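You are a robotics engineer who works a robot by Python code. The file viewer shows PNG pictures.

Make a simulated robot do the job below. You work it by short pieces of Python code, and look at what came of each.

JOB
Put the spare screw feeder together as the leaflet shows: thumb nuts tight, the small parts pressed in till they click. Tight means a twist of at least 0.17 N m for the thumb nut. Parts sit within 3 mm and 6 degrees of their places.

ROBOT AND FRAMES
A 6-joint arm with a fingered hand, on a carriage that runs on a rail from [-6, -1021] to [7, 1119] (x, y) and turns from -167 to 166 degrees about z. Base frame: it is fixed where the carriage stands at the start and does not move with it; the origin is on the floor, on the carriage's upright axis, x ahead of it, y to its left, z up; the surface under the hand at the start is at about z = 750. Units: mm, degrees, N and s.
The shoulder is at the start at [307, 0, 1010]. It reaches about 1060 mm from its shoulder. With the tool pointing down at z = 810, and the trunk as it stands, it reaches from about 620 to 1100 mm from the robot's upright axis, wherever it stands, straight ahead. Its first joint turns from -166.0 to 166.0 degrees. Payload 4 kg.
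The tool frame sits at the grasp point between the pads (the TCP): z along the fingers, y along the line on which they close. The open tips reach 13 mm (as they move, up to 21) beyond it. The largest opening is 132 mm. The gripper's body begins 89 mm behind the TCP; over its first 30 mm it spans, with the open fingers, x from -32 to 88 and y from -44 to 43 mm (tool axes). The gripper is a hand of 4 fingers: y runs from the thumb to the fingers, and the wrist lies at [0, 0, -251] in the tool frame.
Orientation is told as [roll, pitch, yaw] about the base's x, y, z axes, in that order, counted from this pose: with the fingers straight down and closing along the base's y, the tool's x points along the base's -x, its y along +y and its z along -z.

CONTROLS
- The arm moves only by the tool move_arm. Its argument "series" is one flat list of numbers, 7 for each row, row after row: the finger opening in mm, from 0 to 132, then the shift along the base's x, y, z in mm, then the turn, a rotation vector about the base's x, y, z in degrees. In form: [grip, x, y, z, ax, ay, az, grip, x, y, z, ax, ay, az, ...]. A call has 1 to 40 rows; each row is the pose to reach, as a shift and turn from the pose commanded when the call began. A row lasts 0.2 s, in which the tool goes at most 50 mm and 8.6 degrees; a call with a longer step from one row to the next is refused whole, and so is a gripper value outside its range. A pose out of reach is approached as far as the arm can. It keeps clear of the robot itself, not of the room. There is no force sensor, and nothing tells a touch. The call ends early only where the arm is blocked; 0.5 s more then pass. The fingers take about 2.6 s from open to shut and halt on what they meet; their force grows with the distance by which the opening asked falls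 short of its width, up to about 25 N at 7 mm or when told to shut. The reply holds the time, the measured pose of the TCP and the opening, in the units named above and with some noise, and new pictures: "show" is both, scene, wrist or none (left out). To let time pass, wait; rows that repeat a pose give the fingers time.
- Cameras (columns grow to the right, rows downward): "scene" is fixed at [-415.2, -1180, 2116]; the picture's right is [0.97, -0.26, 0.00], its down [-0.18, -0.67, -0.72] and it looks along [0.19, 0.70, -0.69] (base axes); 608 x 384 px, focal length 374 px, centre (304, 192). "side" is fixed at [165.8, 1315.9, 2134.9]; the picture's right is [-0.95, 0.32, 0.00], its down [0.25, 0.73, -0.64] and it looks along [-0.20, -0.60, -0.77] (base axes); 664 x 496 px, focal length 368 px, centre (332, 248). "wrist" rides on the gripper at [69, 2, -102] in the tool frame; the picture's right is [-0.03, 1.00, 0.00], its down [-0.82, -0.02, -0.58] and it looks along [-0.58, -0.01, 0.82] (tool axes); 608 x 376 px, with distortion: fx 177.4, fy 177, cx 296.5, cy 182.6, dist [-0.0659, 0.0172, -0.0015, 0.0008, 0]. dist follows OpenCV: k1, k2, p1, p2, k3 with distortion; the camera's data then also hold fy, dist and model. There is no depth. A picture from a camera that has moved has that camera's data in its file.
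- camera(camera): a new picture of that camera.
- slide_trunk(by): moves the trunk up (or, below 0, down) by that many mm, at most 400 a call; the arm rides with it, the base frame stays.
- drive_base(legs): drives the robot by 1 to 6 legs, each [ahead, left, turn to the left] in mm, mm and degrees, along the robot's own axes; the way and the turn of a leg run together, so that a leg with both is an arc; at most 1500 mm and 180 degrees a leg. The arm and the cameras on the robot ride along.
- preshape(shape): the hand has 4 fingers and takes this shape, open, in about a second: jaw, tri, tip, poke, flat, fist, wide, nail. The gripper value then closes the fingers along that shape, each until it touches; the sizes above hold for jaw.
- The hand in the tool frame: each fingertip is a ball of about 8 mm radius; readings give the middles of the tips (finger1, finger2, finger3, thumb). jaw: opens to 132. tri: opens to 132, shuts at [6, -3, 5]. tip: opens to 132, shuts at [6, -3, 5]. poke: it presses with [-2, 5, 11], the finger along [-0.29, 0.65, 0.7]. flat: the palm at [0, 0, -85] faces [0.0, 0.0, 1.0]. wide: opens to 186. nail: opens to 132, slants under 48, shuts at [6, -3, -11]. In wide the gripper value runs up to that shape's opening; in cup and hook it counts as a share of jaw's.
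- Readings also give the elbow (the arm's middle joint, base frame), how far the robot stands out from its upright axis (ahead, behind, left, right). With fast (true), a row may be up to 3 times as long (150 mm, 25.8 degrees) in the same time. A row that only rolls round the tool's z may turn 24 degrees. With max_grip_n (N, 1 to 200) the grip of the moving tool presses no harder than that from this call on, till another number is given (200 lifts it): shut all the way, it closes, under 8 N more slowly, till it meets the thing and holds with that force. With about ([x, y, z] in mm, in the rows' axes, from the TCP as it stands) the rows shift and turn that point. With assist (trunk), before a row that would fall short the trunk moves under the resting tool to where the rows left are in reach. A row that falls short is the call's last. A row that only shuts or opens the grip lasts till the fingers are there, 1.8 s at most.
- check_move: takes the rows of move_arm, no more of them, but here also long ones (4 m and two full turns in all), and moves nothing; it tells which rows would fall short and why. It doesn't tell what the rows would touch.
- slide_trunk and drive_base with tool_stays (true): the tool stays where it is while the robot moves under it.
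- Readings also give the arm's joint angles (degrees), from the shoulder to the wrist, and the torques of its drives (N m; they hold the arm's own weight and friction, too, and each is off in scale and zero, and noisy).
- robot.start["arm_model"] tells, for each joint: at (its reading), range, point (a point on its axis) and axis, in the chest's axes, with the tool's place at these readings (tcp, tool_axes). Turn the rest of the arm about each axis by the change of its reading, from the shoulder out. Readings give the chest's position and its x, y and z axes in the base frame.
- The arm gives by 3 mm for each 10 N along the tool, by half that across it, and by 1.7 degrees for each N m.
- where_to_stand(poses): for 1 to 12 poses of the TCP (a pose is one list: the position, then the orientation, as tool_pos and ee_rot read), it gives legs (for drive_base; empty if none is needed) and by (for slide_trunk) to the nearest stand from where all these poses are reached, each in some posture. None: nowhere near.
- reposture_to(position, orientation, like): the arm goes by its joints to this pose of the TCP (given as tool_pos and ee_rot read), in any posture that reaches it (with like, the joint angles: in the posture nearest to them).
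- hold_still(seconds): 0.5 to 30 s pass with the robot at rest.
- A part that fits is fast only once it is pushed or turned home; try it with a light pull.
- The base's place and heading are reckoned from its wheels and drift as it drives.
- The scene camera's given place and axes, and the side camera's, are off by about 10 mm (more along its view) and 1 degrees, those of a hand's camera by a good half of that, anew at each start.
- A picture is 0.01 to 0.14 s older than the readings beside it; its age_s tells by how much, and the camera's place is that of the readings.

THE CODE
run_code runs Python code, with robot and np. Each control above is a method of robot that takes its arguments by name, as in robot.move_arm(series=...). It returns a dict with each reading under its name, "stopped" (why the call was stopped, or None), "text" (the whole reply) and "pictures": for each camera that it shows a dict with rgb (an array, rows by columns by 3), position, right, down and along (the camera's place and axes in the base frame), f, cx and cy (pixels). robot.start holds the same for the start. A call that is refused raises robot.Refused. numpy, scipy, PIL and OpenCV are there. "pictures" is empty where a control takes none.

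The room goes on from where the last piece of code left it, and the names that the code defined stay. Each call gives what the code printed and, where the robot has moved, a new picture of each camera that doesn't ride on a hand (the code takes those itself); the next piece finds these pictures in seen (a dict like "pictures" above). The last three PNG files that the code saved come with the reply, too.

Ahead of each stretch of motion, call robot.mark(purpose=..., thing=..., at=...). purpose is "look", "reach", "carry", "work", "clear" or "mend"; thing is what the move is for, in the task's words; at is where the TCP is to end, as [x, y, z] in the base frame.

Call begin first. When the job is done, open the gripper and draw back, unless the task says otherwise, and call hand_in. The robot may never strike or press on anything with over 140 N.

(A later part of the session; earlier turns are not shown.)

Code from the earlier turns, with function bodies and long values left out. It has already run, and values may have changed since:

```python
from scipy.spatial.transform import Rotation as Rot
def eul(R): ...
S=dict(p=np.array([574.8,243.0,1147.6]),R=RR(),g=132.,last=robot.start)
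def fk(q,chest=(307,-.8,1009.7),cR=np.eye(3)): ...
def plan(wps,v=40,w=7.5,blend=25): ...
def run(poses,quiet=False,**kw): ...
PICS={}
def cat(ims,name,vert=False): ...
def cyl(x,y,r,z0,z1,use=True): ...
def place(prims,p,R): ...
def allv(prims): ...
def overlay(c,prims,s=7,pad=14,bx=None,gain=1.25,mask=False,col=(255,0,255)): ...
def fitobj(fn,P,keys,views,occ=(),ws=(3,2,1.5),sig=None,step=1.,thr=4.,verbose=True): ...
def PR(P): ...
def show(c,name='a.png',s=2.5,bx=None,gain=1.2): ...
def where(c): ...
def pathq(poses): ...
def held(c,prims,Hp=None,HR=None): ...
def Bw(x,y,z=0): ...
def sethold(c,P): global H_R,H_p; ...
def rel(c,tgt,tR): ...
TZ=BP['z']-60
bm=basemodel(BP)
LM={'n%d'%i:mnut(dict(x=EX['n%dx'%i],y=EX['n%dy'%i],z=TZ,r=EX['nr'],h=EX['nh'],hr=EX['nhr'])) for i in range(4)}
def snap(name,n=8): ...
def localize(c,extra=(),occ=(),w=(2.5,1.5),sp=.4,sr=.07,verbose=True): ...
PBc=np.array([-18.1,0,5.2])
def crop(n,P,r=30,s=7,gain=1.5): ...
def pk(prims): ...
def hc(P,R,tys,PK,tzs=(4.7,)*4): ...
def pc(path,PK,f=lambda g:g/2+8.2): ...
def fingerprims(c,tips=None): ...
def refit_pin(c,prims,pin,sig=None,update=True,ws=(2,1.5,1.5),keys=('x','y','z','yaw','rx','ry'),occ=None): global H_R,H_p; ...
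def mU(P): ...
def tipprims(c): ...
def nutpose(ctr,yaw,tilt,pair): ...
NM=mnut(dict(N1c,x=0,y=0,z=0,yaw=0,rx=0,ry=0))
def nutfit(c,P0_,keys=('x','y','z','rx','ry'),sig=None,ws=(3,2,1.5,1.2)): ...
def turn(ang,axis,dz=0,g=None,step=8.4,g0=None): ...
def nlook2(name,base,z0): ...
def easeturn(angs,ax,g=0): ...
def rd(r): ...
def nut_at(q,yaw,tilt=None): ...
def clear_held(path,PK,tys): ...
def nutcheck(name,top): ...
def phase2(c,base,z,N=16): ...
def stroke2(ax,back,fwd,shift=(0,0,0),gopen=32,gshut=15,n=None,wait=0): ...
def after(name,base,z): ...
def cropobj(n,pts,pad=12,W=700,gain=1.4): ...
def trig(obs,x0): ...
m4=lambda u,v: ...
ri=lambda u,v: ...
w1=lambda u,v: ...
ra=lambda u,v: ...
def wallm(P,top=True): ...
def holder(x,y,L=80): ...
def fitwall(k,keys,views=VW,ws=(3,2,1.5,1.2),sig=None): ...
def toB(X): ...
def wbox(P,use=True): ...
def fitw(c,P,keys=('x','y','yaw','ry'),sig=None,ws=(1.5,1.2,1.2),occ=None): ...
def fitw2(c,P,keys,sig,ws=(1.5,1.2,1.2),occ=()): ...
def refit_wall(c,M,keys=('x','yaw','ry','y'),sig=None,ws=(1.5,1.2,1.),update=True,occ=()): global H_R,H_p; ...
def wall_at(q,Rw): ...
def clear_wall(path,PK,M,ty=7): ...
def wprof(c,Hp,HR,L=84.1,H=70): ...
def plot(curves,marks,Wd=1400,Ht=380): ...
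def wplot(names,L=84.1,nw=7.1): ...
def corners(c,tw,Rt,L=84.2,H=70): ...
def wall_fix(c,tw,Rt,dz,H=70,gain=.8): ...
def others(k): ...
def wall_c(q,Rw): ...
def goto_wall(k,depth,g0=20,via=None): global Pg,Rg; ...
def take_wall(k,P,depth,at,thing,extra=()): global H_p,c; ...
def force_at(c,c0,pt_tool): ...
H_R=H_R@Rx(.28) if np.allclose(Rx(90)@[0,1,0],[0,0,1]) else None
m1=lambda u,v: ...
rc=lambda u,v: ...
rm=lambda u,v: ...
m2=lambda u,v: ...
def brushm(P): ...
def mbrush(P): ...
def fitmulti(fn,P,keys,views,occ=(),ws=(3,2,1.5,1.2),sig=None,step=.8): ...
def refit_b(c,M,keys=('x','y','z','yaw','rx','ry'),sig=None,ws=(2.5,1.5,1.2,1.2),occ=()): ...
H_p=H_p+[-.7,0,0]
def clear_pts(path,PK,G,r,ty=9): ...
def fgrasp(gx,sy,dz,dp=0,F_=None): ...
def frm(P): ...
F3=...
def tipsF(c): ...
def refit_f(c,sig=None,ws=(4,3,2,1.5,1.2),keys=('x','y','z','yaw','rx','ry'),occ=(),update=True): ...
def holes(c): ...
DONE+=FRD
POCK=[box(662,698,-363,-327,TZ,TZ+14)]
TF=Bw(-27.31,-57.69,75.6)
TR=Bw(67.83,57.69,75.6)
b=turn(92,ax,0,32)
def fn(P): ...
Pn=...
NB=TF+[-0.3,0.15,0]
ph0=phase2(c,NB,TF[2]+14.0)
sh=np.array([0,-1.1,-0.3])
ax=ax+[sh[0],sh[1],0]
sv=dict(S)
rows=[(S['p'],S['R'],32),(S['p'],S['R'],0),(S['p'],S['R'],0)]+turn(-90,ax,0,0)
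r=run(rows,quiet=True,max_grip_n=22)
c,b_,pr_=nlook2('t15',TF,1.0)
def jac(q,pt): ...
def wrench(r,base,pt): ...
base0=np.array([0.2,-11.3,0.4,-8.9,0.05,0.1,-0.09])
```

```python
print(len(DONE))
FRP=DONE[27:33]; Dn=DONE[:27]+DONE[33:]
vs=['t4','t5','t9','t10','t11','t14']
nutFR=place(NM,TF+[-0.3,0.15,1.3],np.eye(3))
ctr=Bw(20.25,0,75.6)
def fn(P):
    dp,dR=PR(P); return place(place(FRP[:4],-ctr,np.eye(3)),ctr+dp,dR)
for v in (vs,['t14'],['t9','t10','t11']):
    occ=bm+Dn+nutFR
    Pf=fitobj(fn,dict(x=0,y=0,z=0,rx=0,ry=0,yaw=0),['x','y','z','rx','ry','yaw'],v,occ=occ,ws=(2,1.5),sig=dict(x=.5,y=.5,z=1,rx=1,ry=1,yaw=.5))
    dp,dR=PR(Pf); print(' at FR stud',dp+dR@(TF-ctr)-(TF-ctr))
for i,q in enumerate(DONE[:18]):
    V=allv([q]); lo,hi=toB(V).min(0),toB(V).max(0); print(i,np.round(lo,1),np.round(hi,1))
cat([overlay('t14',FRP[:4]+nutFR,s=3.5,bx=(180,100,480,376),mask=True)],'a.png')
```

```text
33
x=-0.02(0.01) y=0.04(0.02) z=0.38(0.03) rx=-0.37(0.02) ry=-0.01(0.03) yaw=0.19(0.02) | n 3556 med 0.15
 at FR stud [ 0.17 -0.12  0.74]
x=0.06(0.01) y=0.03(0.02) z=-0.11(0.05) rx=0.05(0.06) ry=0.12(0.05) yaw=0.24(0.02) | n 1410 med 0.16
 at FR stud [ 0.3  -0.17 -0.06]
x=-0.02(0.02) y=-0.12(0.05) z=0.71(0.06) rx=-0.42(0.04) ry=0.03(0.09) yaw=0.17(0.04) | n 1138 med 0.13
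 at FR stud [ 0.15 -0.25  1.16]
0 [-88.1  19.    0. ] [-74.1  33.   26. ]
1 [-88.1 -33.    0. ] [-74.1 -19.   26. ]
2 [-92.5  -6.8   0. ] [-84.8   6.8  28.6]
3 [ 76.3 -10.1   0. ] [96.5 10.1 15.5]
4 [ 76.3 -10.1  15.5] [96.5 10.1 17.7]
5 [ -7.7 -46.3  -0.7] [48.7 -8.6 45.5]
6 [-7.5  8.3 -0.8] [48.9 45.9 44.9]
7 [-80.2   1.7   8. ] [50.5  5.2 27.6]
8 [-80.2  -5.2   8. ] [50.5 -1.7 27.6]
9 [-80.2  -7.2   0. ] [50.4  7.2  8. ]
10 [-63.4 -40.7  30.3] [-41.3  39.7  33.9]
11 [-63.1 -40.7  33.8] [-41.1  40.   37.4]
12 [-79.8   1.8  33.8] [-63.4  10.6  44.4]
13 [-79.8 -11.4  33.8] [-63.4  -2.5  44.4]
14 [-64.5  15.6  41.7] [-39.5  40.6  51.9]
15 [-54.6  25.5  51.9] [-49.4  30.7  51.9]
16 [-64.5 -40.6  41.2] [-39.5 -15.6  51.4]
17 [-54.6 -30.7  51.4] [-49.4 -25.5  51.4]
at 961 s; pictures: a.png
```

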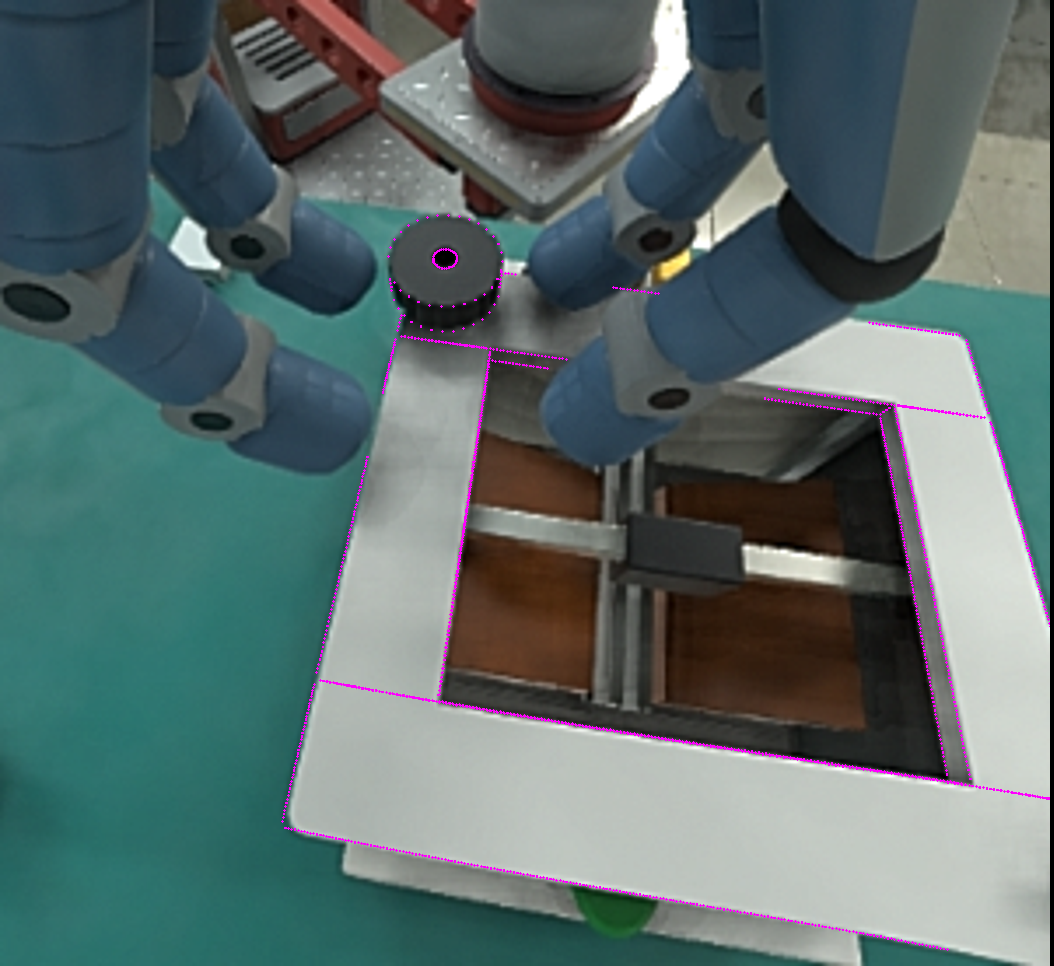

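```python
print(phase2(PICS['t12'],NB,TF[2]+14.2),phase2(PICS['t13'],NB,TF[2]+14.0),phase2(PICS['t15'],NB,TF[2]+14.0))
DONE=DONE+place(NM,TF+[-0.25,0.05,1.35],np.eye(3))
n3c=allv(LM['n3']); print(n3c.min(0),n3c.max(0)); n3=np.array([642.5,-376.8,TZ])
print(type(POCK)); 
OB=bm+DONE+LM['w1']+LM['w2']+LM['U']+(POCK if isinstance(POCK,list) else [POCK]); PK=pk(OB)
print(allv(POCK if isinstance(POCK,list) else [POCK]).min(0),allv(POCK if isinstance(POCK,list) else [POCK]).max(0))
for yaw in range(-180,46,15):
    Pp,Rp=nutpose(n3+[0,0,10.2],yaw,4,'B'); print(yaw,hc(Pp,Rp,[26.2]*4,PK))
cat([cropobj(n,[[600,-420,750],[800,-520,750],[720,-320,750],[800,-420,790]],W=600) for n in ['q1','ra']],'a.png')
```

```text
(20.8, 0.03) (15.5, 0.11) (20.5, 0.17)
[ 630.23 -389.08  749.87] [ 654.74 -364.58  762.56]
<class 'list'>
[ 662.   -363.    749.87] [ 698.   -327.    763.87]
-180 (-8.8, 73, [18.0, -26.0, 5.0])
-165 (-8.8, 73, [18.0, -26.0, 5.0])
-150 (-6.6, 73, [18.0, -26.0, 5.0])
-135 (-1.1, 73, [18.0, 26.0, 5.0])
-120 (-8.8, 73, [18.0, 26.0, 5.0])
-105 (-8.8, 73, [18.0, 26.0, 5.0])
-90 (-8.8, 73, [18.0, 26.0, 5.0])
-75 (-5.5, 73, [18.0, 29.0, 1.0])
-60 (-8.2, 73, [-18.0, 29.0, 1.0])
-45 (-8.2, 73, [-18.0, 29.0, 1.0])
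-30 (-3.7, 73, [-18.0, 32.0, -2.0])
-15 (3.1, 73, [-18.0, 32.0, -2.0])
0 (11.1, 73, [-18.0, 32.0, -2.0])
15 (18.3, 73, [-18.0, 26.0, 5.0])
30 (24.7, 73, [-18.0, 26.0, 5.0])
45 (24.4, 73, [-18.0, -26.0, 5.0])
at 961 s; pictures: a.png
```

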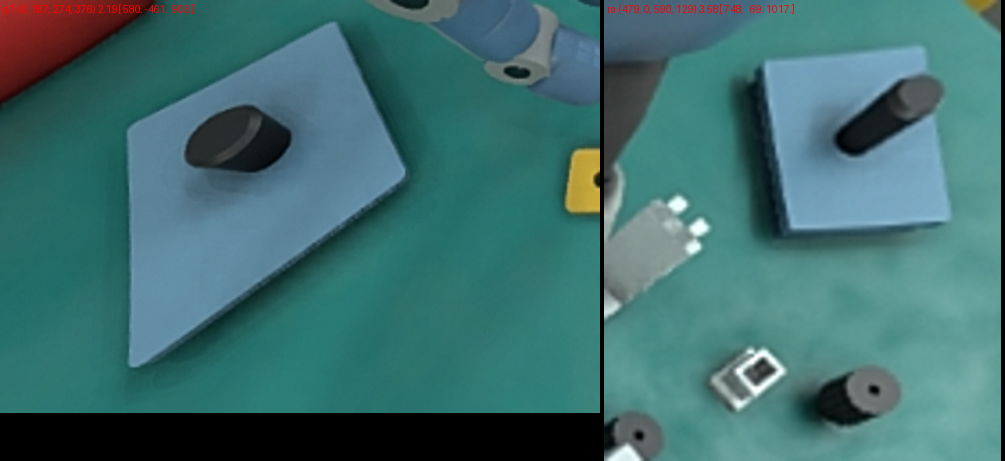

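```python
p0,R0s=S['p'].copy(),S['R'].copy(); print(eul(R0s))
piv=p0+R0s@PBc; err=np.array([0.2,0.8,-1.1])
tgt=n3+[0,0,36]-err
pts=[(piv+[0,0,22],-255,36,10),(piv+[0,-20,45],-225,36,15)]
for f,yaw in [(0.3,-160),(0.6,-95),(0.85,-30)]:
    q=piv+[0,-20,45]; q=q+(tgt+[0,0,30]-q)*np.array([f,f,f**1.6]); pts.append((q,yaw,36,30))
pts+=[(tgt+[0,0,22],15,36,20),(tgt,32,36,10)]
S['g']=36.
path=[(p0,R0s,36.)]+plan([(*nutpose(q,yaw,4,'B'),g,v) for q,yaw,g,v in pts],w=8.3)
S['g']=0.
PK2=pk(OB+LM['n3'])
print(len(path),[hc(P_,R_,26.2,PK2)[0] for P_,R_,g in path]); Q=pathq(path); print(Q[[0,10,20,30,-1]],Q[:,-1].max())
assert pc(path[2:],PK2)>5 and Q[:,-1].max()<1 and np.abs(Q[:,5]).max()<170
robot.mark(purpose='clear',thing='thumb nut',at=[float(x) for x in path[3][0]])
r=run(path[:4],quiet=True)
robot.mark(purpose='reach',thing='thumb nut',at=[float(x) for x in nutpose(n3+[0,0,10.2],32,4,'B')[0]])
r=run(path[4:],quiet=True); rd(r)
c=snap('u1'); localize(c,occ=fingerprims(c)); p,R=where(c)
Pn,pr_,bt,R_=nutfit(c,dict(x=n3[0],y=n3[1],z=TZ+12.7,rx=0,ry=0,yaw=0),keys=('x','y'))
show(c,'a.png',2)
```

```text
[  0.   4. 100.]
38 [4.3, 7.6, 14.4, 19.9, 25.2, 30.8, 35.2, 32.9, 31.3, 31.2, 33.1, 37.4, 43.2, 50.0, 52.1, 53.3, 57.1, 63.5, 73.0, 84.1, 96.5, 109.3, 111.5, 113.1, 107.9, 101.5, 95.2, 89.0, 83.0, 77.3, 70.8, 64.2, 57.5, 50.8, 44.8, 38.4, 29.1, 20.3]
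[[  57.13    3.02  108.01   -4.15   68.    166.77    0.  ]
 [  64.96    3.38  102.13    0.19   70.5    87.68    0.  ]
 [  76.31    9.92   99.99    4.23   70.61   -8.03    0.  ]
 [  84.05   17.92   97.26   -0.53   68.81  -97.13    0.  ]
 [  86.88   23.21   98.     -4.2    60.47 -154.37    0.  ]] 0.0
Traceback (most recent call last):
  File "code321", line 13, in <module>
    assert pc(path[2:],PK2)>5 and Q[:,-1].max()<1 and np.abs(Q[:,5]).max()<170
           ^^^^^^^^^^^^^^^^^^
TypeError: '>' not supported between instances of 'tuple' and 'int'
at 961 s; pictures: none, as the robot has not moved
```

```python
assert pc(path[2:],PK2)[0]>5 and Q[:,-1].max()<1 and np.abs(Q[:,5]).max()<170
robot.mark(purpose='clear',thing='thumb nut',at=[float(x) for x in path[3][0]])
r=run(path[:4],quiet=True)
robot.mark(purpose='reach',thing='thumb nut',at=[float(x) for x in nutpose(n3+[0,0,10.2],32,4,'B')[0]])
r=run(path[4:],quiet=True); rd(r)
c=snap('u1'); localize(c,occ=fingerprims(c)); p,R=where(c)
Pn,pr_,bt,R_=nutfit(c,dict(x=n3[0],y=n3[1],z=TZ+12.7,rx=0,ry=0,yaw=0),keys=('x','y'))
show(c,'a.png',2)
```

```text
970.6 [0.81, -19.09, 0.36, -7.81, -0.14, 0.05, -0.06] [-0.8  1.  -0.1] [-0.1, 3.9, 32.1] [17.8, 26.1, 5.2] [18.0, -26.5, 5.1]
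loc e [ 0.71 -1.33 -0.23 -0.12 -0.   -0.08] n 324 med 0.13
tool [ 626.97 -387.86  793.01] [-0.17  4.01 32.05] err [-0.32 -0.88 -0.41] [-0.15 -0.08  0.06]
x=642.12(0.09) y=-375.30(0.08) | n 109 med 0.05
at 971 s; pictures: scene, side, a.png
```

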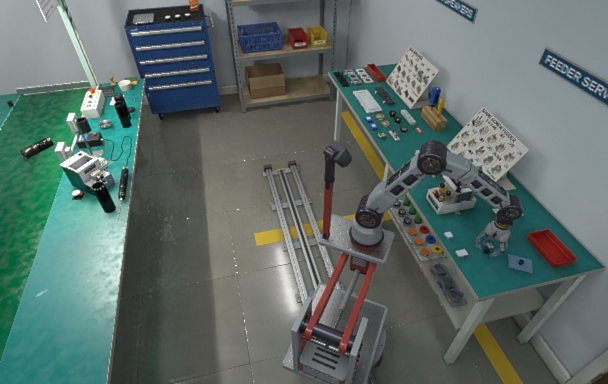

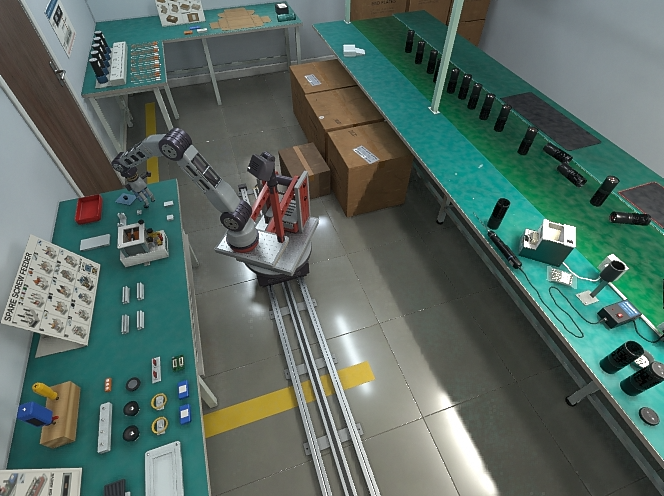

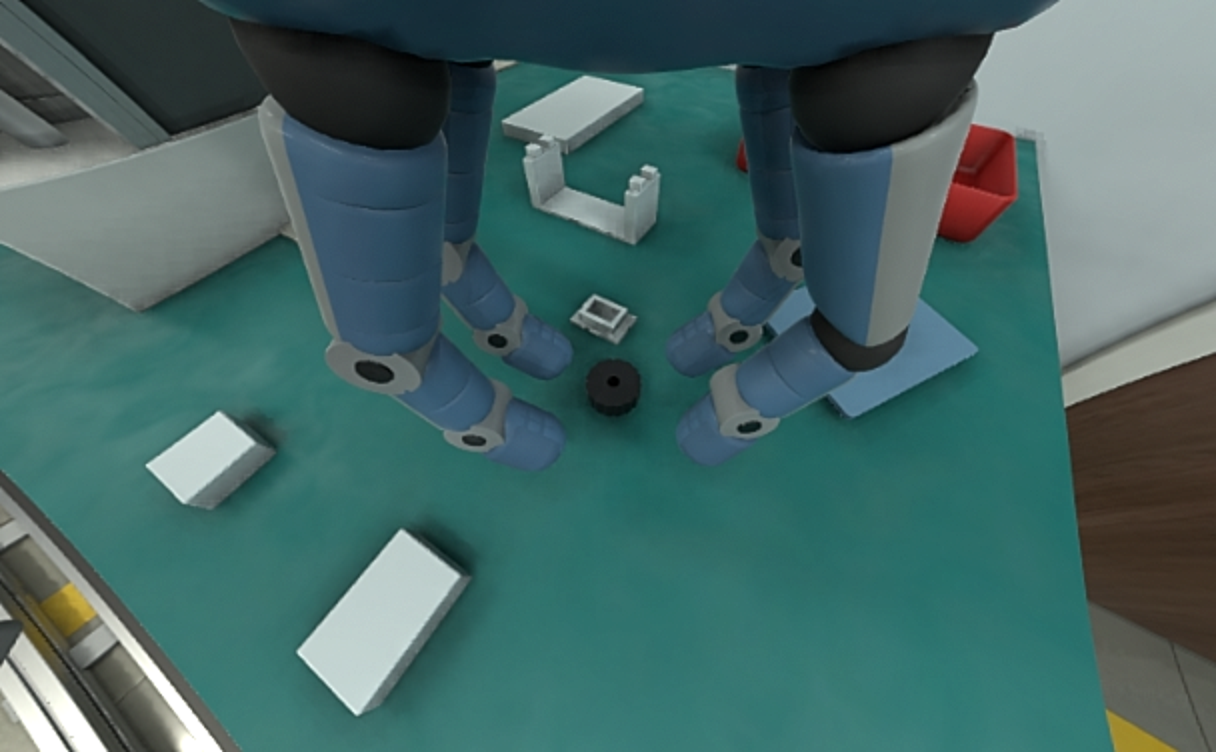

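```python
n3=np.array([Pn['x'],Pn['y'],TZ]); err=np.array([-0.2,-0.7,-0.7])
Pg,Rg=nutpose(n3+[0,0,10.2],32,4,'B'); Pg=Pg-err
path=plan([(Pg+[0,0,8],Rg,36,6),(Pg,Rg,36,4)])
print(Pg,len(path),pc(path,PK))
r=run(path,quiet=True); rd(r)
LMn3=LM.pop('n3')
c=snap('u2'); localize(c,occ=fingerprims(c)+LMn3); p,R=where(c)
Pn,pr_,bt,R_=nutfit(c,dict(x=n3[0],y=n3[1],z=TZ+12.7,rx=0,ry=0,yaw=0),keys=('x','y'))
print('pinch-nut',p+R@PBc-bt, 'tool frame',R.T@(p+R@PBc-bt))
cat([crop(c,n3+[0,0,10],45,7),overlay(c,pr_,s=10)],'a.png')
```

```text
[ 627.32 -383.97  767.22] 6 (25.6, 73, [-18.0, 26.0, 5.0])
972.2 [0.9, -18.83, 0.43, -7.61, -0.11, 0.03, -0.13] [-1.2  0.9 -0.6] [-0.2, 4.0, 32.1] [17.8, 26.1, 5.2] [18.0, -26.5, 5.1]
loc e [ 0.57 -0.94 -0.3  -0.08  0.01 -0.01] n 282 med 0.13
tool [ 626.45 -383.78  766.82] [-0.26  4.06 32.07] err [-0.87  0.19 -0.4 ] [-0.25 -0.08  0.09]
x=641.80(0.08) y=-374.99(0.08) | n 93 med 0.05
pinch-nut [-0.35  0.58 10.48] tool frame [  0.73   0.63 -10.46]
 (265, 131, 355, 221)
at 972 s; pictures: scene, side, a.png
```

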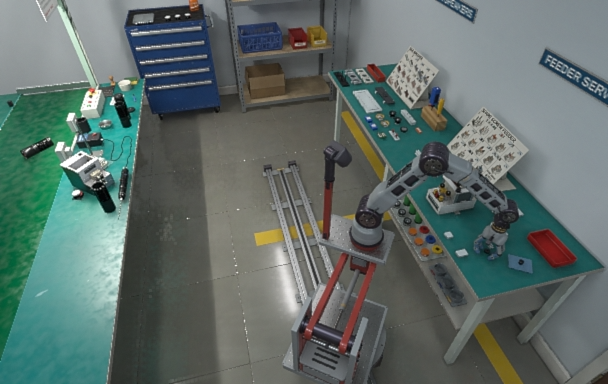

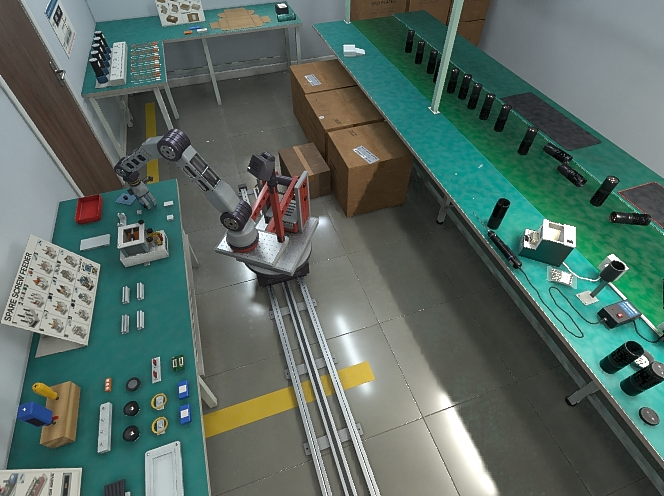

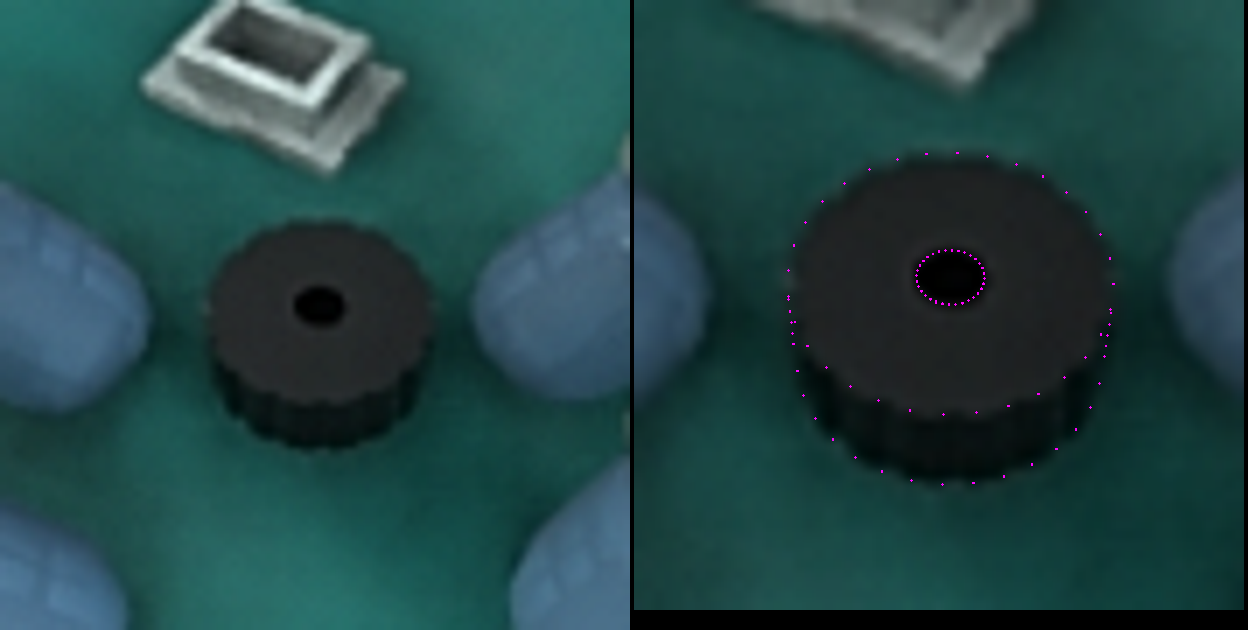

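```python
r=run([(S['p'],S['R'],15)]*2,quiet=True,max_grip_n=10); rd(r); print(r['grip_width'],r['fingertips'])
c=snap('u3'); localize(c,occ=fingerprims(c)+LMn3); p,R=where(c)
Pn,pr_,bt,R_=nutfit(c,dict(x=bt[0],y=bt[1],z=TZ+12.7,rx=0,ry=0,yaw=0),sig=dict(x=2,y=2,z=.3,rx=5,ry=5))
Pn,pr_,bt,R_=nutfit(c,dict(x=bt[0],y=bt[1],z=TZ+12.7,rx=0,ry=0,yaw=0),keys=('x','y'),sig=dict(x=2,y=2))
print('pinch-nut',p+R@PBc-bt)
sethold(c,dict(x=bt[0],y=bt[1],z=TZ,rx=0,ry=0,yaw=0))
tys=[17.5]*4; err0=np.array([0.3,0.8,-0.6])
w=[(bt+[0,0,16],32,8),(bt+[8,40,100],40,35),(np.r_[672,-190,TR[2]+45],55,40),(np.r_[703,-40,TR[2]+45],72,35),(TR+[-2,-8,32],78,18),(TR+[0,0,23],79,8)]
path=plan([(nut_at(q,y)[0]-err0,nut_at(q,y)[1],15,v) for q,y,v in w])
for a,b in zip(path,clear_held(path,PK,tys)): print(np.round(a[0]),b)
print(pathq(path)[[0,-1]])
for yaw in range(79,-252,-30):
    Pp,Rp=nutpose(TR+[0,0,10.7],yaw,4,'B'); print(yaw,hc(Pp,Rp,[24.2]*4,PK),pathq([(Pp,Rp,0)])[0,5])
cat([crop(c,n3+[0,0,10],45,7),overlay(c,pr_,s=10)],'a.png')
```

```text
973.6 [0.44, -18.93, 0.26, -7.79, -0.12, 0.15, -0.1] [-1.3  0.8 -0.6] [-0.2, 4.0, 32.1] [18.4, 4.5, 0.3] [17.6, -8.4, 2.1]
18.1 [[18.4, 4.5, 0.3], [-17.7, 17.3, 3.5], [-17.9, -17.9, 4.9], [17.6, -8.4, 2.1]]
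loc e [-0.39 -0.91 -0.22 -0.1   0.01  0.03] n 256 med 0.12
tool [ 625.42 -383.8   766.94] [-0.28  4.07 32.1 ] err [-1.9   0.17 -0.28] [-0.27 -0.09  0.12]
x=640.32(0.22) y=-374.50(0.16) z=762.59(0.30) rx=0.24(2.35) ry=-1.76(2.08) | n 62 med 0.06
x=640.36(0.11) y=-374.47(0.11) | n 59 med 0.09
pinch-nut [ 0.06  0.04 10.6 ]
hold [-18.78   0.05  15.78] [-2.4  -3.3  32.18]
[ 626. -384.  775.] (21.6, 11.4)
[ 625. -385.  782.] (24.4, 13.6)
[ 628. -373.  810.] (35.6, 32.6)
[ 632. -359.  841.] (62.9, 61.8)
[ 635. -343.  870.] (91.9, 89.8)
[ 642. -310.  889.] (111.9, 111.8)
[ 648. -277.  907.] (117.1, 139.0)
[ 654. -244.  926.] (92.7, 109.7)
[ 661. -211.  945.] (77.3, 85.9)
[ 668. -178.  948.] (61.3, 62.6)
[ 676. -145.  948.] (49.6, 48.6)
[ 684. -112.  948.] (48.7, 45.6)
[692. -80. 948.] (48.7, 45.7)
[699. -52. 947.] (47.1, 44.0)
[703. -36. 942.] (42.4, 37.2)
[707. -20. 937.] (33.6, 27.3)
[709. -10. 932.] (26.3, 19.6)
[711.  -5. 926.] (21.0, 13.6)
[[  86.65   23.98   99.89   -4.33   57.81 -153.93    0.  ]
 [  43.55   15.7    88.17   -3.85   77.51 -159.32    0.  ]]
79 (3.2, 64, [-18.0, 24.0, 5.0]) -159.00690838700112
49 (5.0, 64, [-18.0, 24.0, 5.0]) -129.39676373581537
19 (3.2, 63, [-18.0, -24.0, 5.0]) -99.91872558135812
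-11 (3.2, 63, [-18.0, -24.0, 5.0]) -70.47065529283603
-41 (3.6, 63, [-18.0, -24.0, 5.0]) -40.96074258406494
-71 (3.2, 64, [-18.0, -24.0, 5.0]) -11.279348035237309
-101 (3.2, 64, [-18.0, -24.0, 5.0]) 18.693835130991275
-131 (5.1, 64, [-18.0, -24.0, 5.0]) 49.02641047515314
-161 (3.2, 63, [-18.0, 24.0, 5.0]) -280.34559869897527
-191 (3.2, 63, [-18.0, 24.0, 5.0]) -249.63026316799184
-221 (3.6, 63, [-18.0, 24.0, 5.0]) -219.08330394184037
-251 (3.2, 64, [-18.0, 24.0, 5.0]) -188.87082317854936
 (266, 130, 356, 220)
at 974 s; pictures: scene, side, a.png
```

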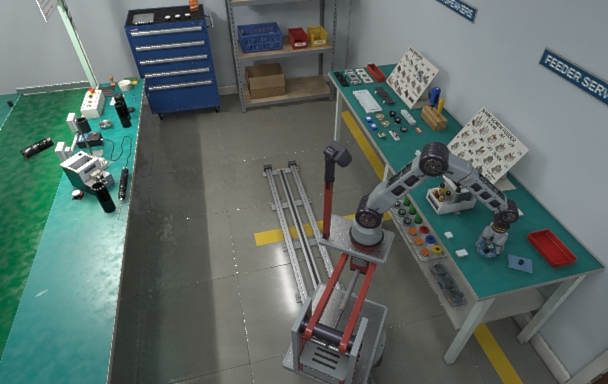

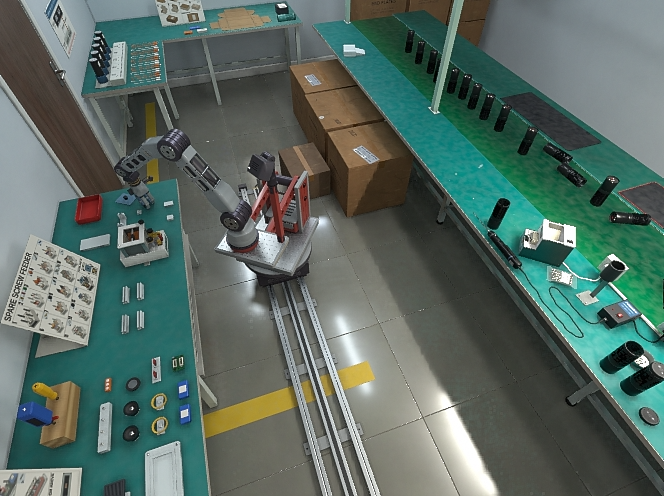

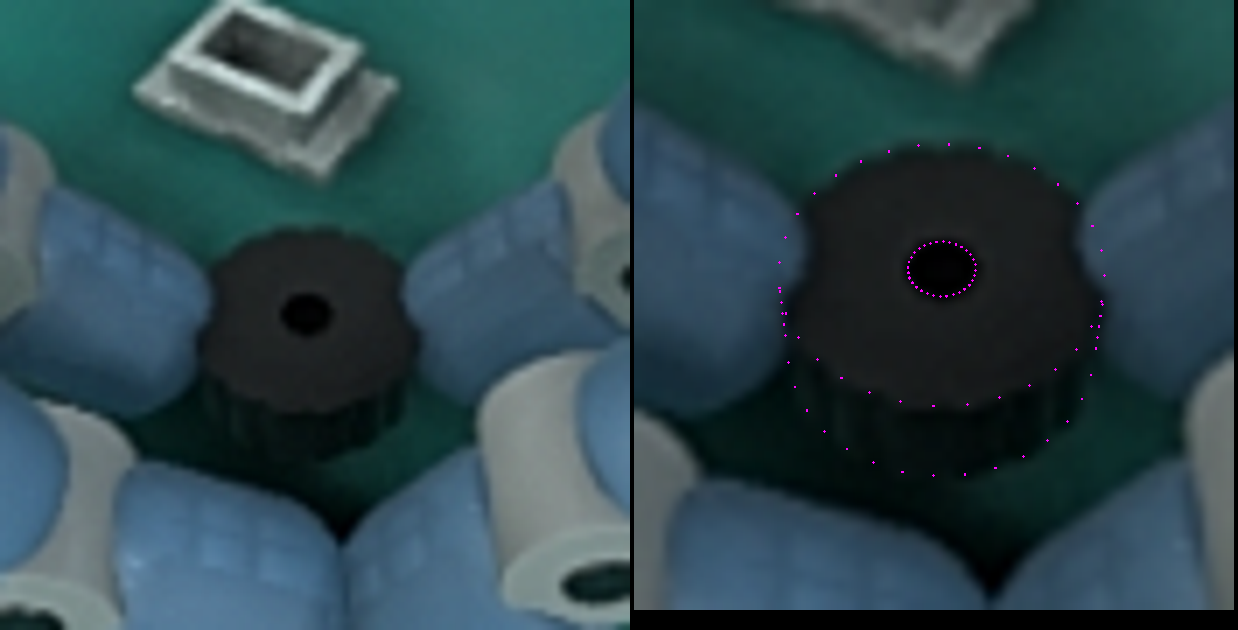

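```python
w=[(bt+[0,0,16],32,8),(bt+[8,40,100],42,35),(np.r_[672,-190,TR[2]+45],60,40),(np.r_[703,-40,TR[2]+45],79,35),(TR+[-2,-8,32],85,18),(TR+[0,0,23],86,8)]
path=[(a,b,15.) for a,b,g in plan([(nut_at(q,y)[0]-err0,nut_at(q,y)[1],15,v) for q,y,v in w])]
cl=clear_held(path,PK,tys); assert min(min(x) for x in cl)>9
robot.mark(purpose='carry',thing='thumb nut',at=[float(x) for x in nut_at(TR+[0,0,4],86)[0]])
r=run(path,quiet=True); rd(r); print(r['joint angles'])
c,d=nutcheck('u4',TR+[0,0,10]); p,R=where(c)
cat([crop(c,TR+[0,0,18],55,6),overlay(c,held(c,NM)+[cyl(TR[0],TR[1],2.3,TR[2],TR[2]+10)],s=8)],'a.png')
```

```text
977.7 [1.11, -17.14, 0.36, -8.58, -0.05, 0.05, -0.14] [-0.3  2.1  0.9] [-0.3, 4.1, 85.9] [17.3, 15.2, 4.8] [17.9, -15.3, 4.8]
[43.2, 15.7, 0.0, 88.2, -4.1, 76.8, -165.8]
part rel target [ 0.39  0.97 12.61] rot [-0.02  0.02 53.77]
x=-1.22(0.37) y=-0.09(0.22) z=-0.59(0.61) rx=-1.00(1.56) ry=-0.72(1.08) | n 74 med 0.06
[ 0.31  0.32 -0.87 -0.   -0.03 -0.02] [1.11, -17.14, 0.36, -8.58, -0.05, 0.05, -0.14] [15.2, 17.5, -17.5, -15.3]
tool [713.29  -3.67 925.16] [-0.27  4.09 85.88] err [ 0.58  1.81 -0.96] [-0.11 -0.27 -0.1 ]
 (253, 132, 363, 242)
at 978 s; pictures: scene, side, a.png
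```

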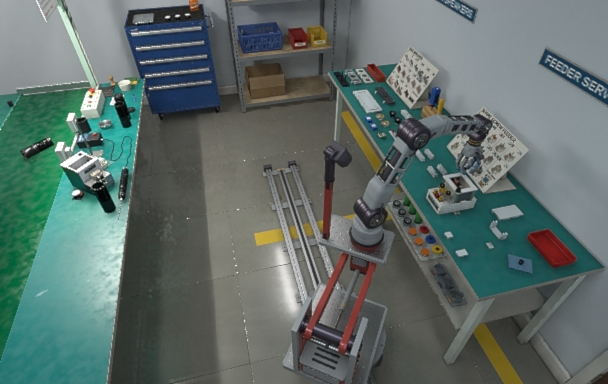

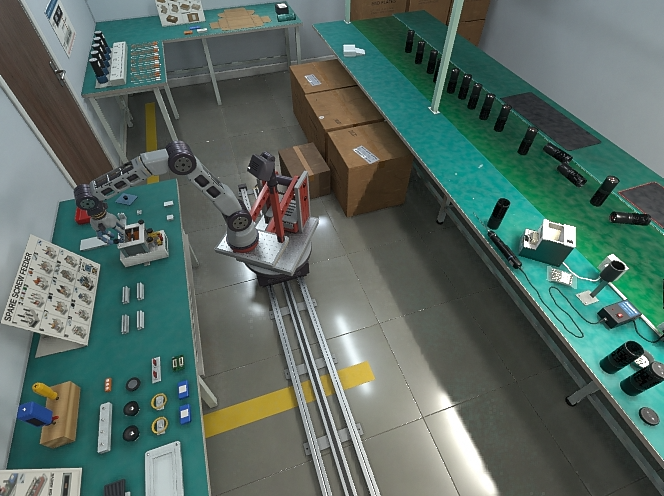

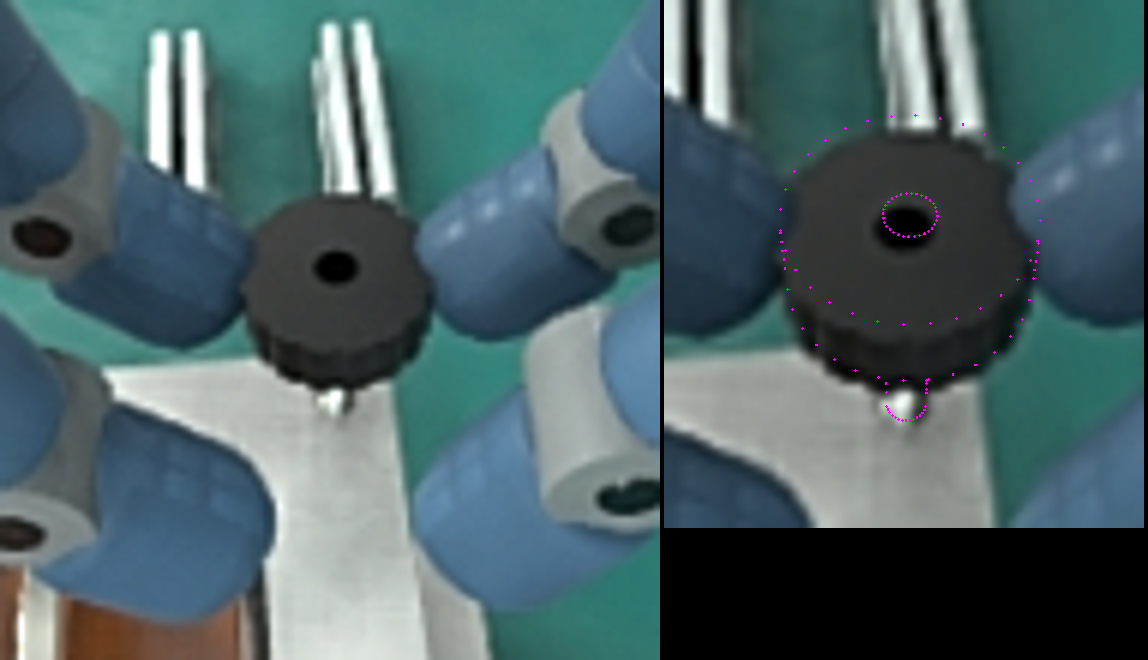

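```python
print(PICS['u3']['tips'],c['tips'])
Hp0,HR0=H_p.copy(),H_R.copy()
H_p=Hp0+[0,0,0.5]
Pq=refit_pin(c,NM,PBc,sig=dict(x=.6,y=.6,z=.3,rx=3,ry=3),keys=('x','y','z','rx','ry'),update=True,ws=(3,2,1.5,1.5))
print(H_p); d,a=rel(c,TR+[0,0,10],np.eye(3))
def fn(P): return [cyl(P['x'],P['y'],2.89,TR[2]-.01,TR[2])]
ims=[overlay(c,held(c,NM)+[cyl(TR[0],TR[1],2.3,TR[2],TR[2]+10)],s=10),overlay(c,DONE[27:33],s=4,bx=(230,130,400,290),mask=True)]
cat(ims,'a.png')
```

```text
[[18.4, 4.5, 0.3], [-17.7, 17.3, 3.5], [-17.9, -17.9, 4.9], [17.6, -8.4, 2.1]] [[17.3, 15.2, 4.8], [-17.9, 17.5, 5.5], [-17.6, -17.5, 6.1], [17.9, -15.3, 4.8]]
x=-1.18(0.20) y=-0.05(0.13) z=-0.12(0.32) rx=-1.02(1.56) ry=-0.72(1.08) | n 74 med 0.06
[-17.77   0.39  16.46]
part rel target [-0.02 -0.05 12.  ] rot [-0.63 -1.13 53.77]
at 978 s; pictures: a.png
```

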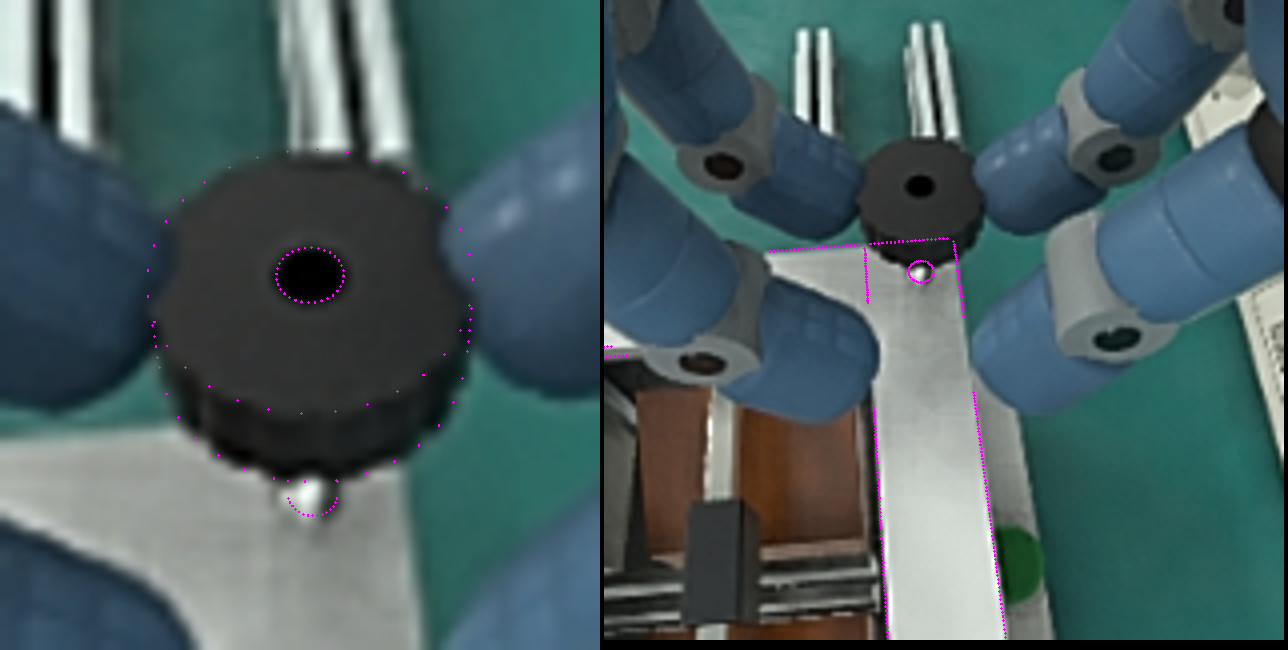

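```python
H_p=Hp0+[0.2,0,1.4]; H_R=HR0.copy()
Pq=refit_pin(c,NM,PBc,sig=dict(x=.4,y=.4,z=.3,rx=2,ry=2),keys=('x','y','z','rx','ry'),update=True,ws=(2,1.5,1.5))
print(H_p); d,a=rel(c,TR+[0,0,10],np.eye(3))
Rl=S['R']; dd=np.r_[-d[0],-d[1],0]
path=[(a_,b_,15.) for a_,b_,g in plan([(S['p']+dd+[0,0,-(d[2]-5.5)],Rl,15,3.5),(S['p']+dd+[0,0,-(d[2]-2.3)],Rl,15,1.7)])]
r=run(path,quiet=True); rd(r)
c,d=nutcheck('u5',TR+[0,0,10]); p,R=where(c); print(c['tips'])
cat([crop(c,TR+[0,0,15],55,6),overlay(c,held(c,NM)+[cyl(TR[0],TR[1],2.5,TR[2],TR[2]+10)],s=8)],'a.png')
```

```text
x=-0.55(0.18) y=0.35(0.12) z=0.06(0.29) rx=-0.85(1.45) ry=-0.39(1.04) | n 72 med 0.05
[-18.27   0.44  17.14]
part rel target [-0.04  0.4  11.29] rot [-0.62 -0.74 53.77]
979.4 [0.55, -17.04, 0.54, -8.61, -0.14, 0.14, -0.09] [-1.1  1.4 -1.9] [-0.3, 4.0, 85.9] [17.3, 15.2, 4.8] [17.9, -15.3, 4.8]
part rel target [0.07 0.25 1.62] rot [-0.59 -0.81 53.79]
x=-0.03(0.17) y=-0.60(0.12) z=0.03(0.27) rx=0.45(1.63) ry=-0.45(1.29) | n 72 med 0.05
[ 1.09  0.52 -0.33 -0.03 -0.03 -0.02] [0.55, -17.04, 0.54, -8.61, -0.14, 0.14, -0.09] [15.2, 16.5, -16.8, -15.3]
tool [713.4   -3.84 915.47] [-0.31  4.03 85.89] err [ 0.64  2.04 -1.66] [-0.05 -0.31 -0.09]
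[[17.3, 15.2, 4.8], [-18.1, 16.5, 5.9], [-17.2, -16.8, 5.2], [17.9, -15.3, 4.8]]
 (253, 128, 363, 238)
at 979 s; pictures: scene, side, a.png
```

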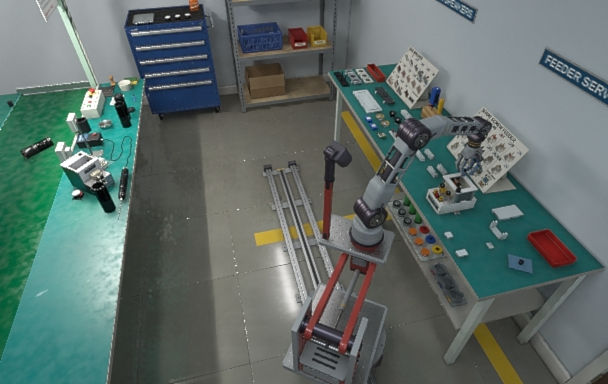

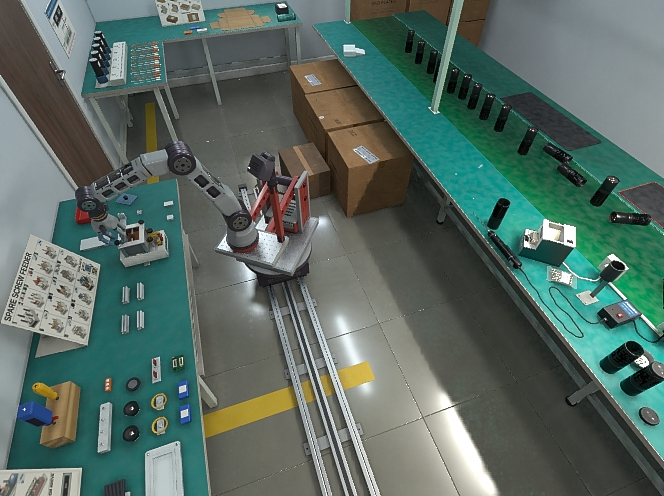

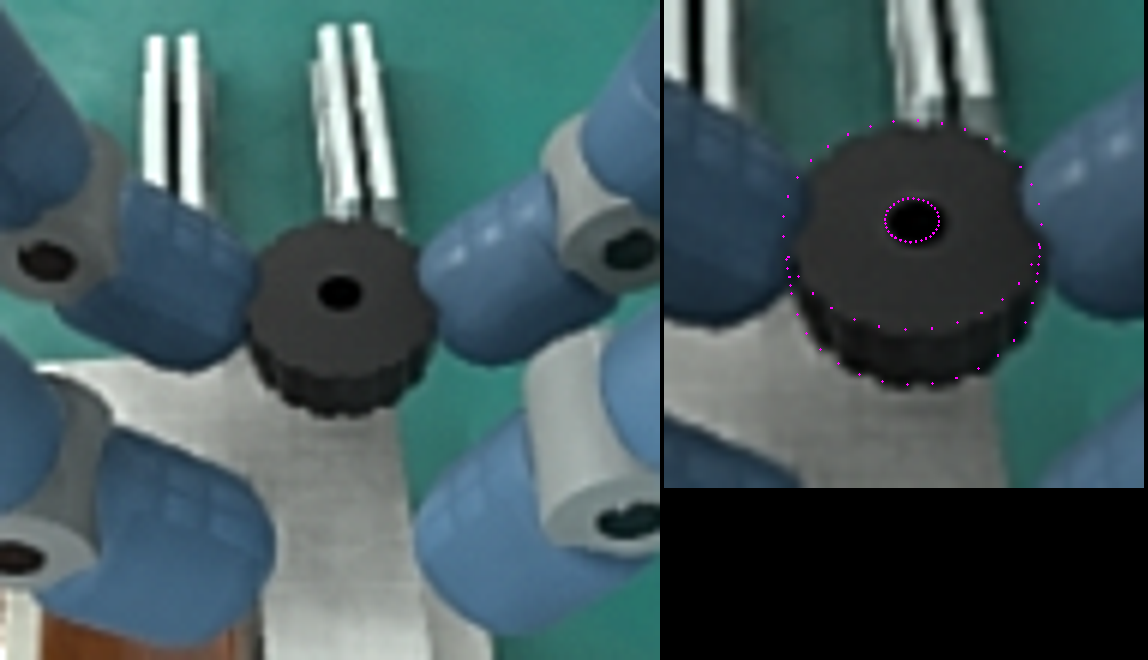

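```python
Pq=refit_pin(c,NM,PBc,sig=dict(x=.4,y=.4,z=.3,rx=2,ry=2),keys=('x','y','z','rx','ry'),update=True); d,a=rel(c,TR+[0,0,10],np.eye(3))
dd=np.r_[-d[0],-d[1],0]
path=[(a_,b_,15.) for a_,b_,g in plan([(S['p']+dd+[0,0,-.8],Rl,15,.8),(S['p']+dd+[0,0,-5.3],Rl,15,1.1)])]
r=run(path,quiet=True); rd(r)
c,d=nutcheck('u6',TR); p,R=where(c); print(c['tips'])
cat([crop(c,TR+[0,0,15],55,6),overlay(c,held(c,NM)+[cyl(TR[0],TR[1],2.5,TR[2],TR[2]+10)],s=8)],'a.png')
```

```text
x=-0.03(0.17) y=-0.60(0.12) z=0.03(0.27) rx=0.36(1.41) ry=-0.41(1.17) | n 72 med 0.05
part rel target [ 0.52 -0.02  1.65] rot [-0.06 -1.01 53.79]
980.9 [0.47, -15.14, 0.41, -6.72, 0.0, 0.33, -0.06] [0.3 0.5 0.8] [-0.3, 3.9, 85.8] [17.3, 15.2, 4.8] [17.9, -15.3, 4.8]
part rel target [-0.54 -0.93  8.41] rot [-0.02 -1.1  53.74]
x=-0.22(0.18) y=-0.11(0.13) z=0.07(0.29) rx=2.87(2.05) ry=-4.69(1.42) | n 60 med 0.08
[ 0.25  0.37 -0.83 -0.02 -0.02  0.  ] [0.47, -15.14, 0.41, -6.72, 0.0, 0.33, -0.06] [15.2, 16.4, -16.8, -15.3]
tool [712.31  -4.77 912.21] [-0.36  3.96 85.84] err [0.07 1.08 0.38] [ 0.02 -0.36 -0.14]
[[17.3, 15.2, 4.8], [-17.7, 16.4, 4.9], [-17.2, -16.8, 5.2], [17.9, -15.3, 4.8]]
 (254, 124, 364, 234)
at 981 s; pictures: scene, side, a.png
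```

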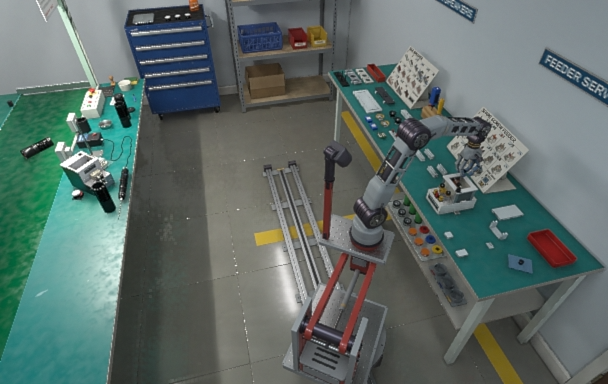

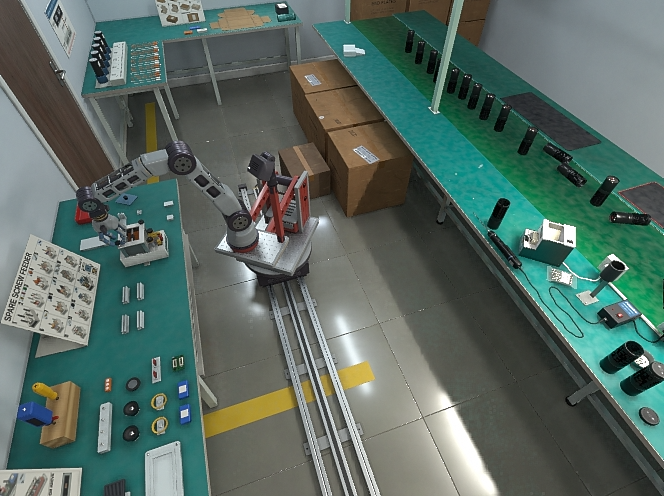

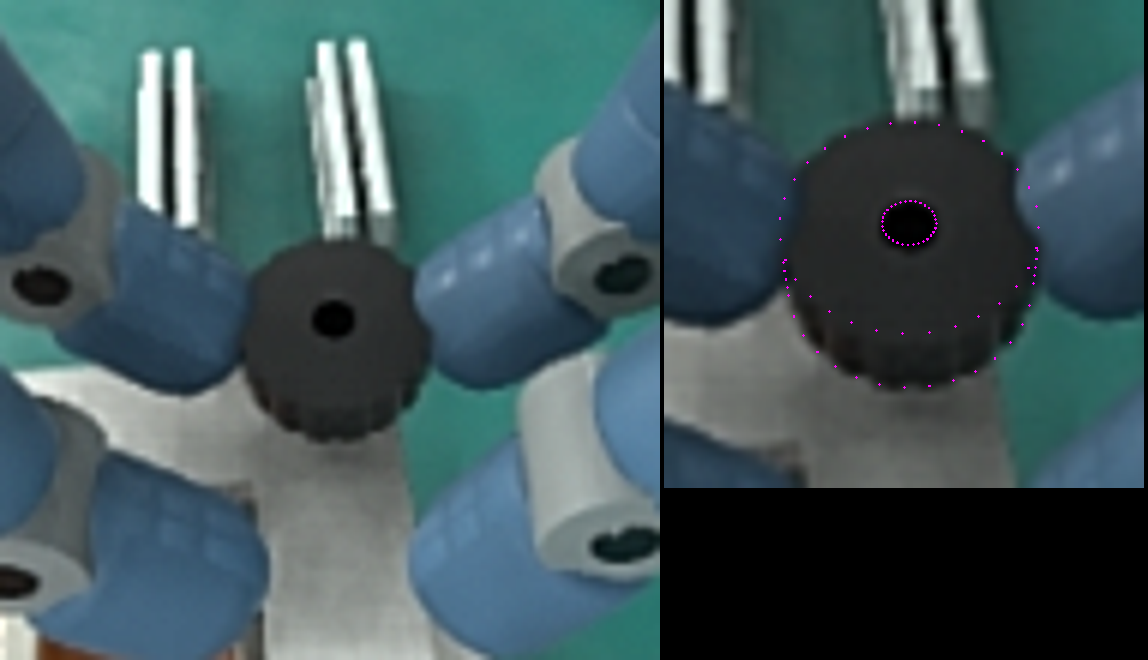

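```python
robot.mark(purpose='mend',thing='thumb nut',at=[float(x) for x in S['p']+[0.7,1.6,0.8]])
path=[(S['p']+[0.35,0.8,0.6],Rl,15.),(S['p']+[0.7,1.6,0.8],Rl,15.)]
r=run(path,quiet=True); rd(r)
c,d=nutcheck('u7',TR); p,R=where(c); print(c['tips'])
Pn,pr_,bt,R_=nutfit(c,dict(x=TR[0],y=TR[1],z=TR[2]+d[2]+12.7,rx=0,ry=0,yaw=0),sig=dict(x=1.5,y=1.5,z=.4,rx=10,ry=10)); print(bt-TR)
cat([crop(c,TR+[0,0,15],55,6),overlay(c,pr_,s=8)],'a.png')
```

```text
981.7 [0.35, -14.89, 0.53, -7.83, -0.08, 0.1, -0.09] [-0.5  1.2 -0.2] [-0.3, 4.0, 85.8] [17.3, 15.2, 4.8] [17.9, -15.3, 4.8]
part rel target [-0.03  0.87  8.41] rot [-0.04 -1.06 53.74]
x=-0.11(0.30) y=0.04(0.19) z=0.57(0.51) rx=-1.28(1.72) ry=1.62(1.34) | n 63 med 0.07
[ 0.56  0.36 -0.15 -0.02 -0.    0.02] [0.35, -14.89, 0.53, -7.83, -0.08, 0.1, -0.09] [15.2, 16.4, -16.8, -15.3]
tool [712.82  -2.96 912.22] [-0.33  3.99 85.84] err [-0.11  1.3  -0.41] [-0.01 -0.33 -0.14]
[[17.3, 15.2, 4.8], [-17.7, 16.4, 4.9], [-17.2, -16.8, 5.2], [17.9, -15.3, 4.8]]
x=713.79(0.09) y=13.37(0.57) z=907.59(0.81) rx=-1.53(1.00) ry=-0.52(1.96) | n 75 med 0.06
[-0.29  0.12  9.42]
 (254, 126, 364, 236)
at 982 s; pictures: scene, side, a.png
```

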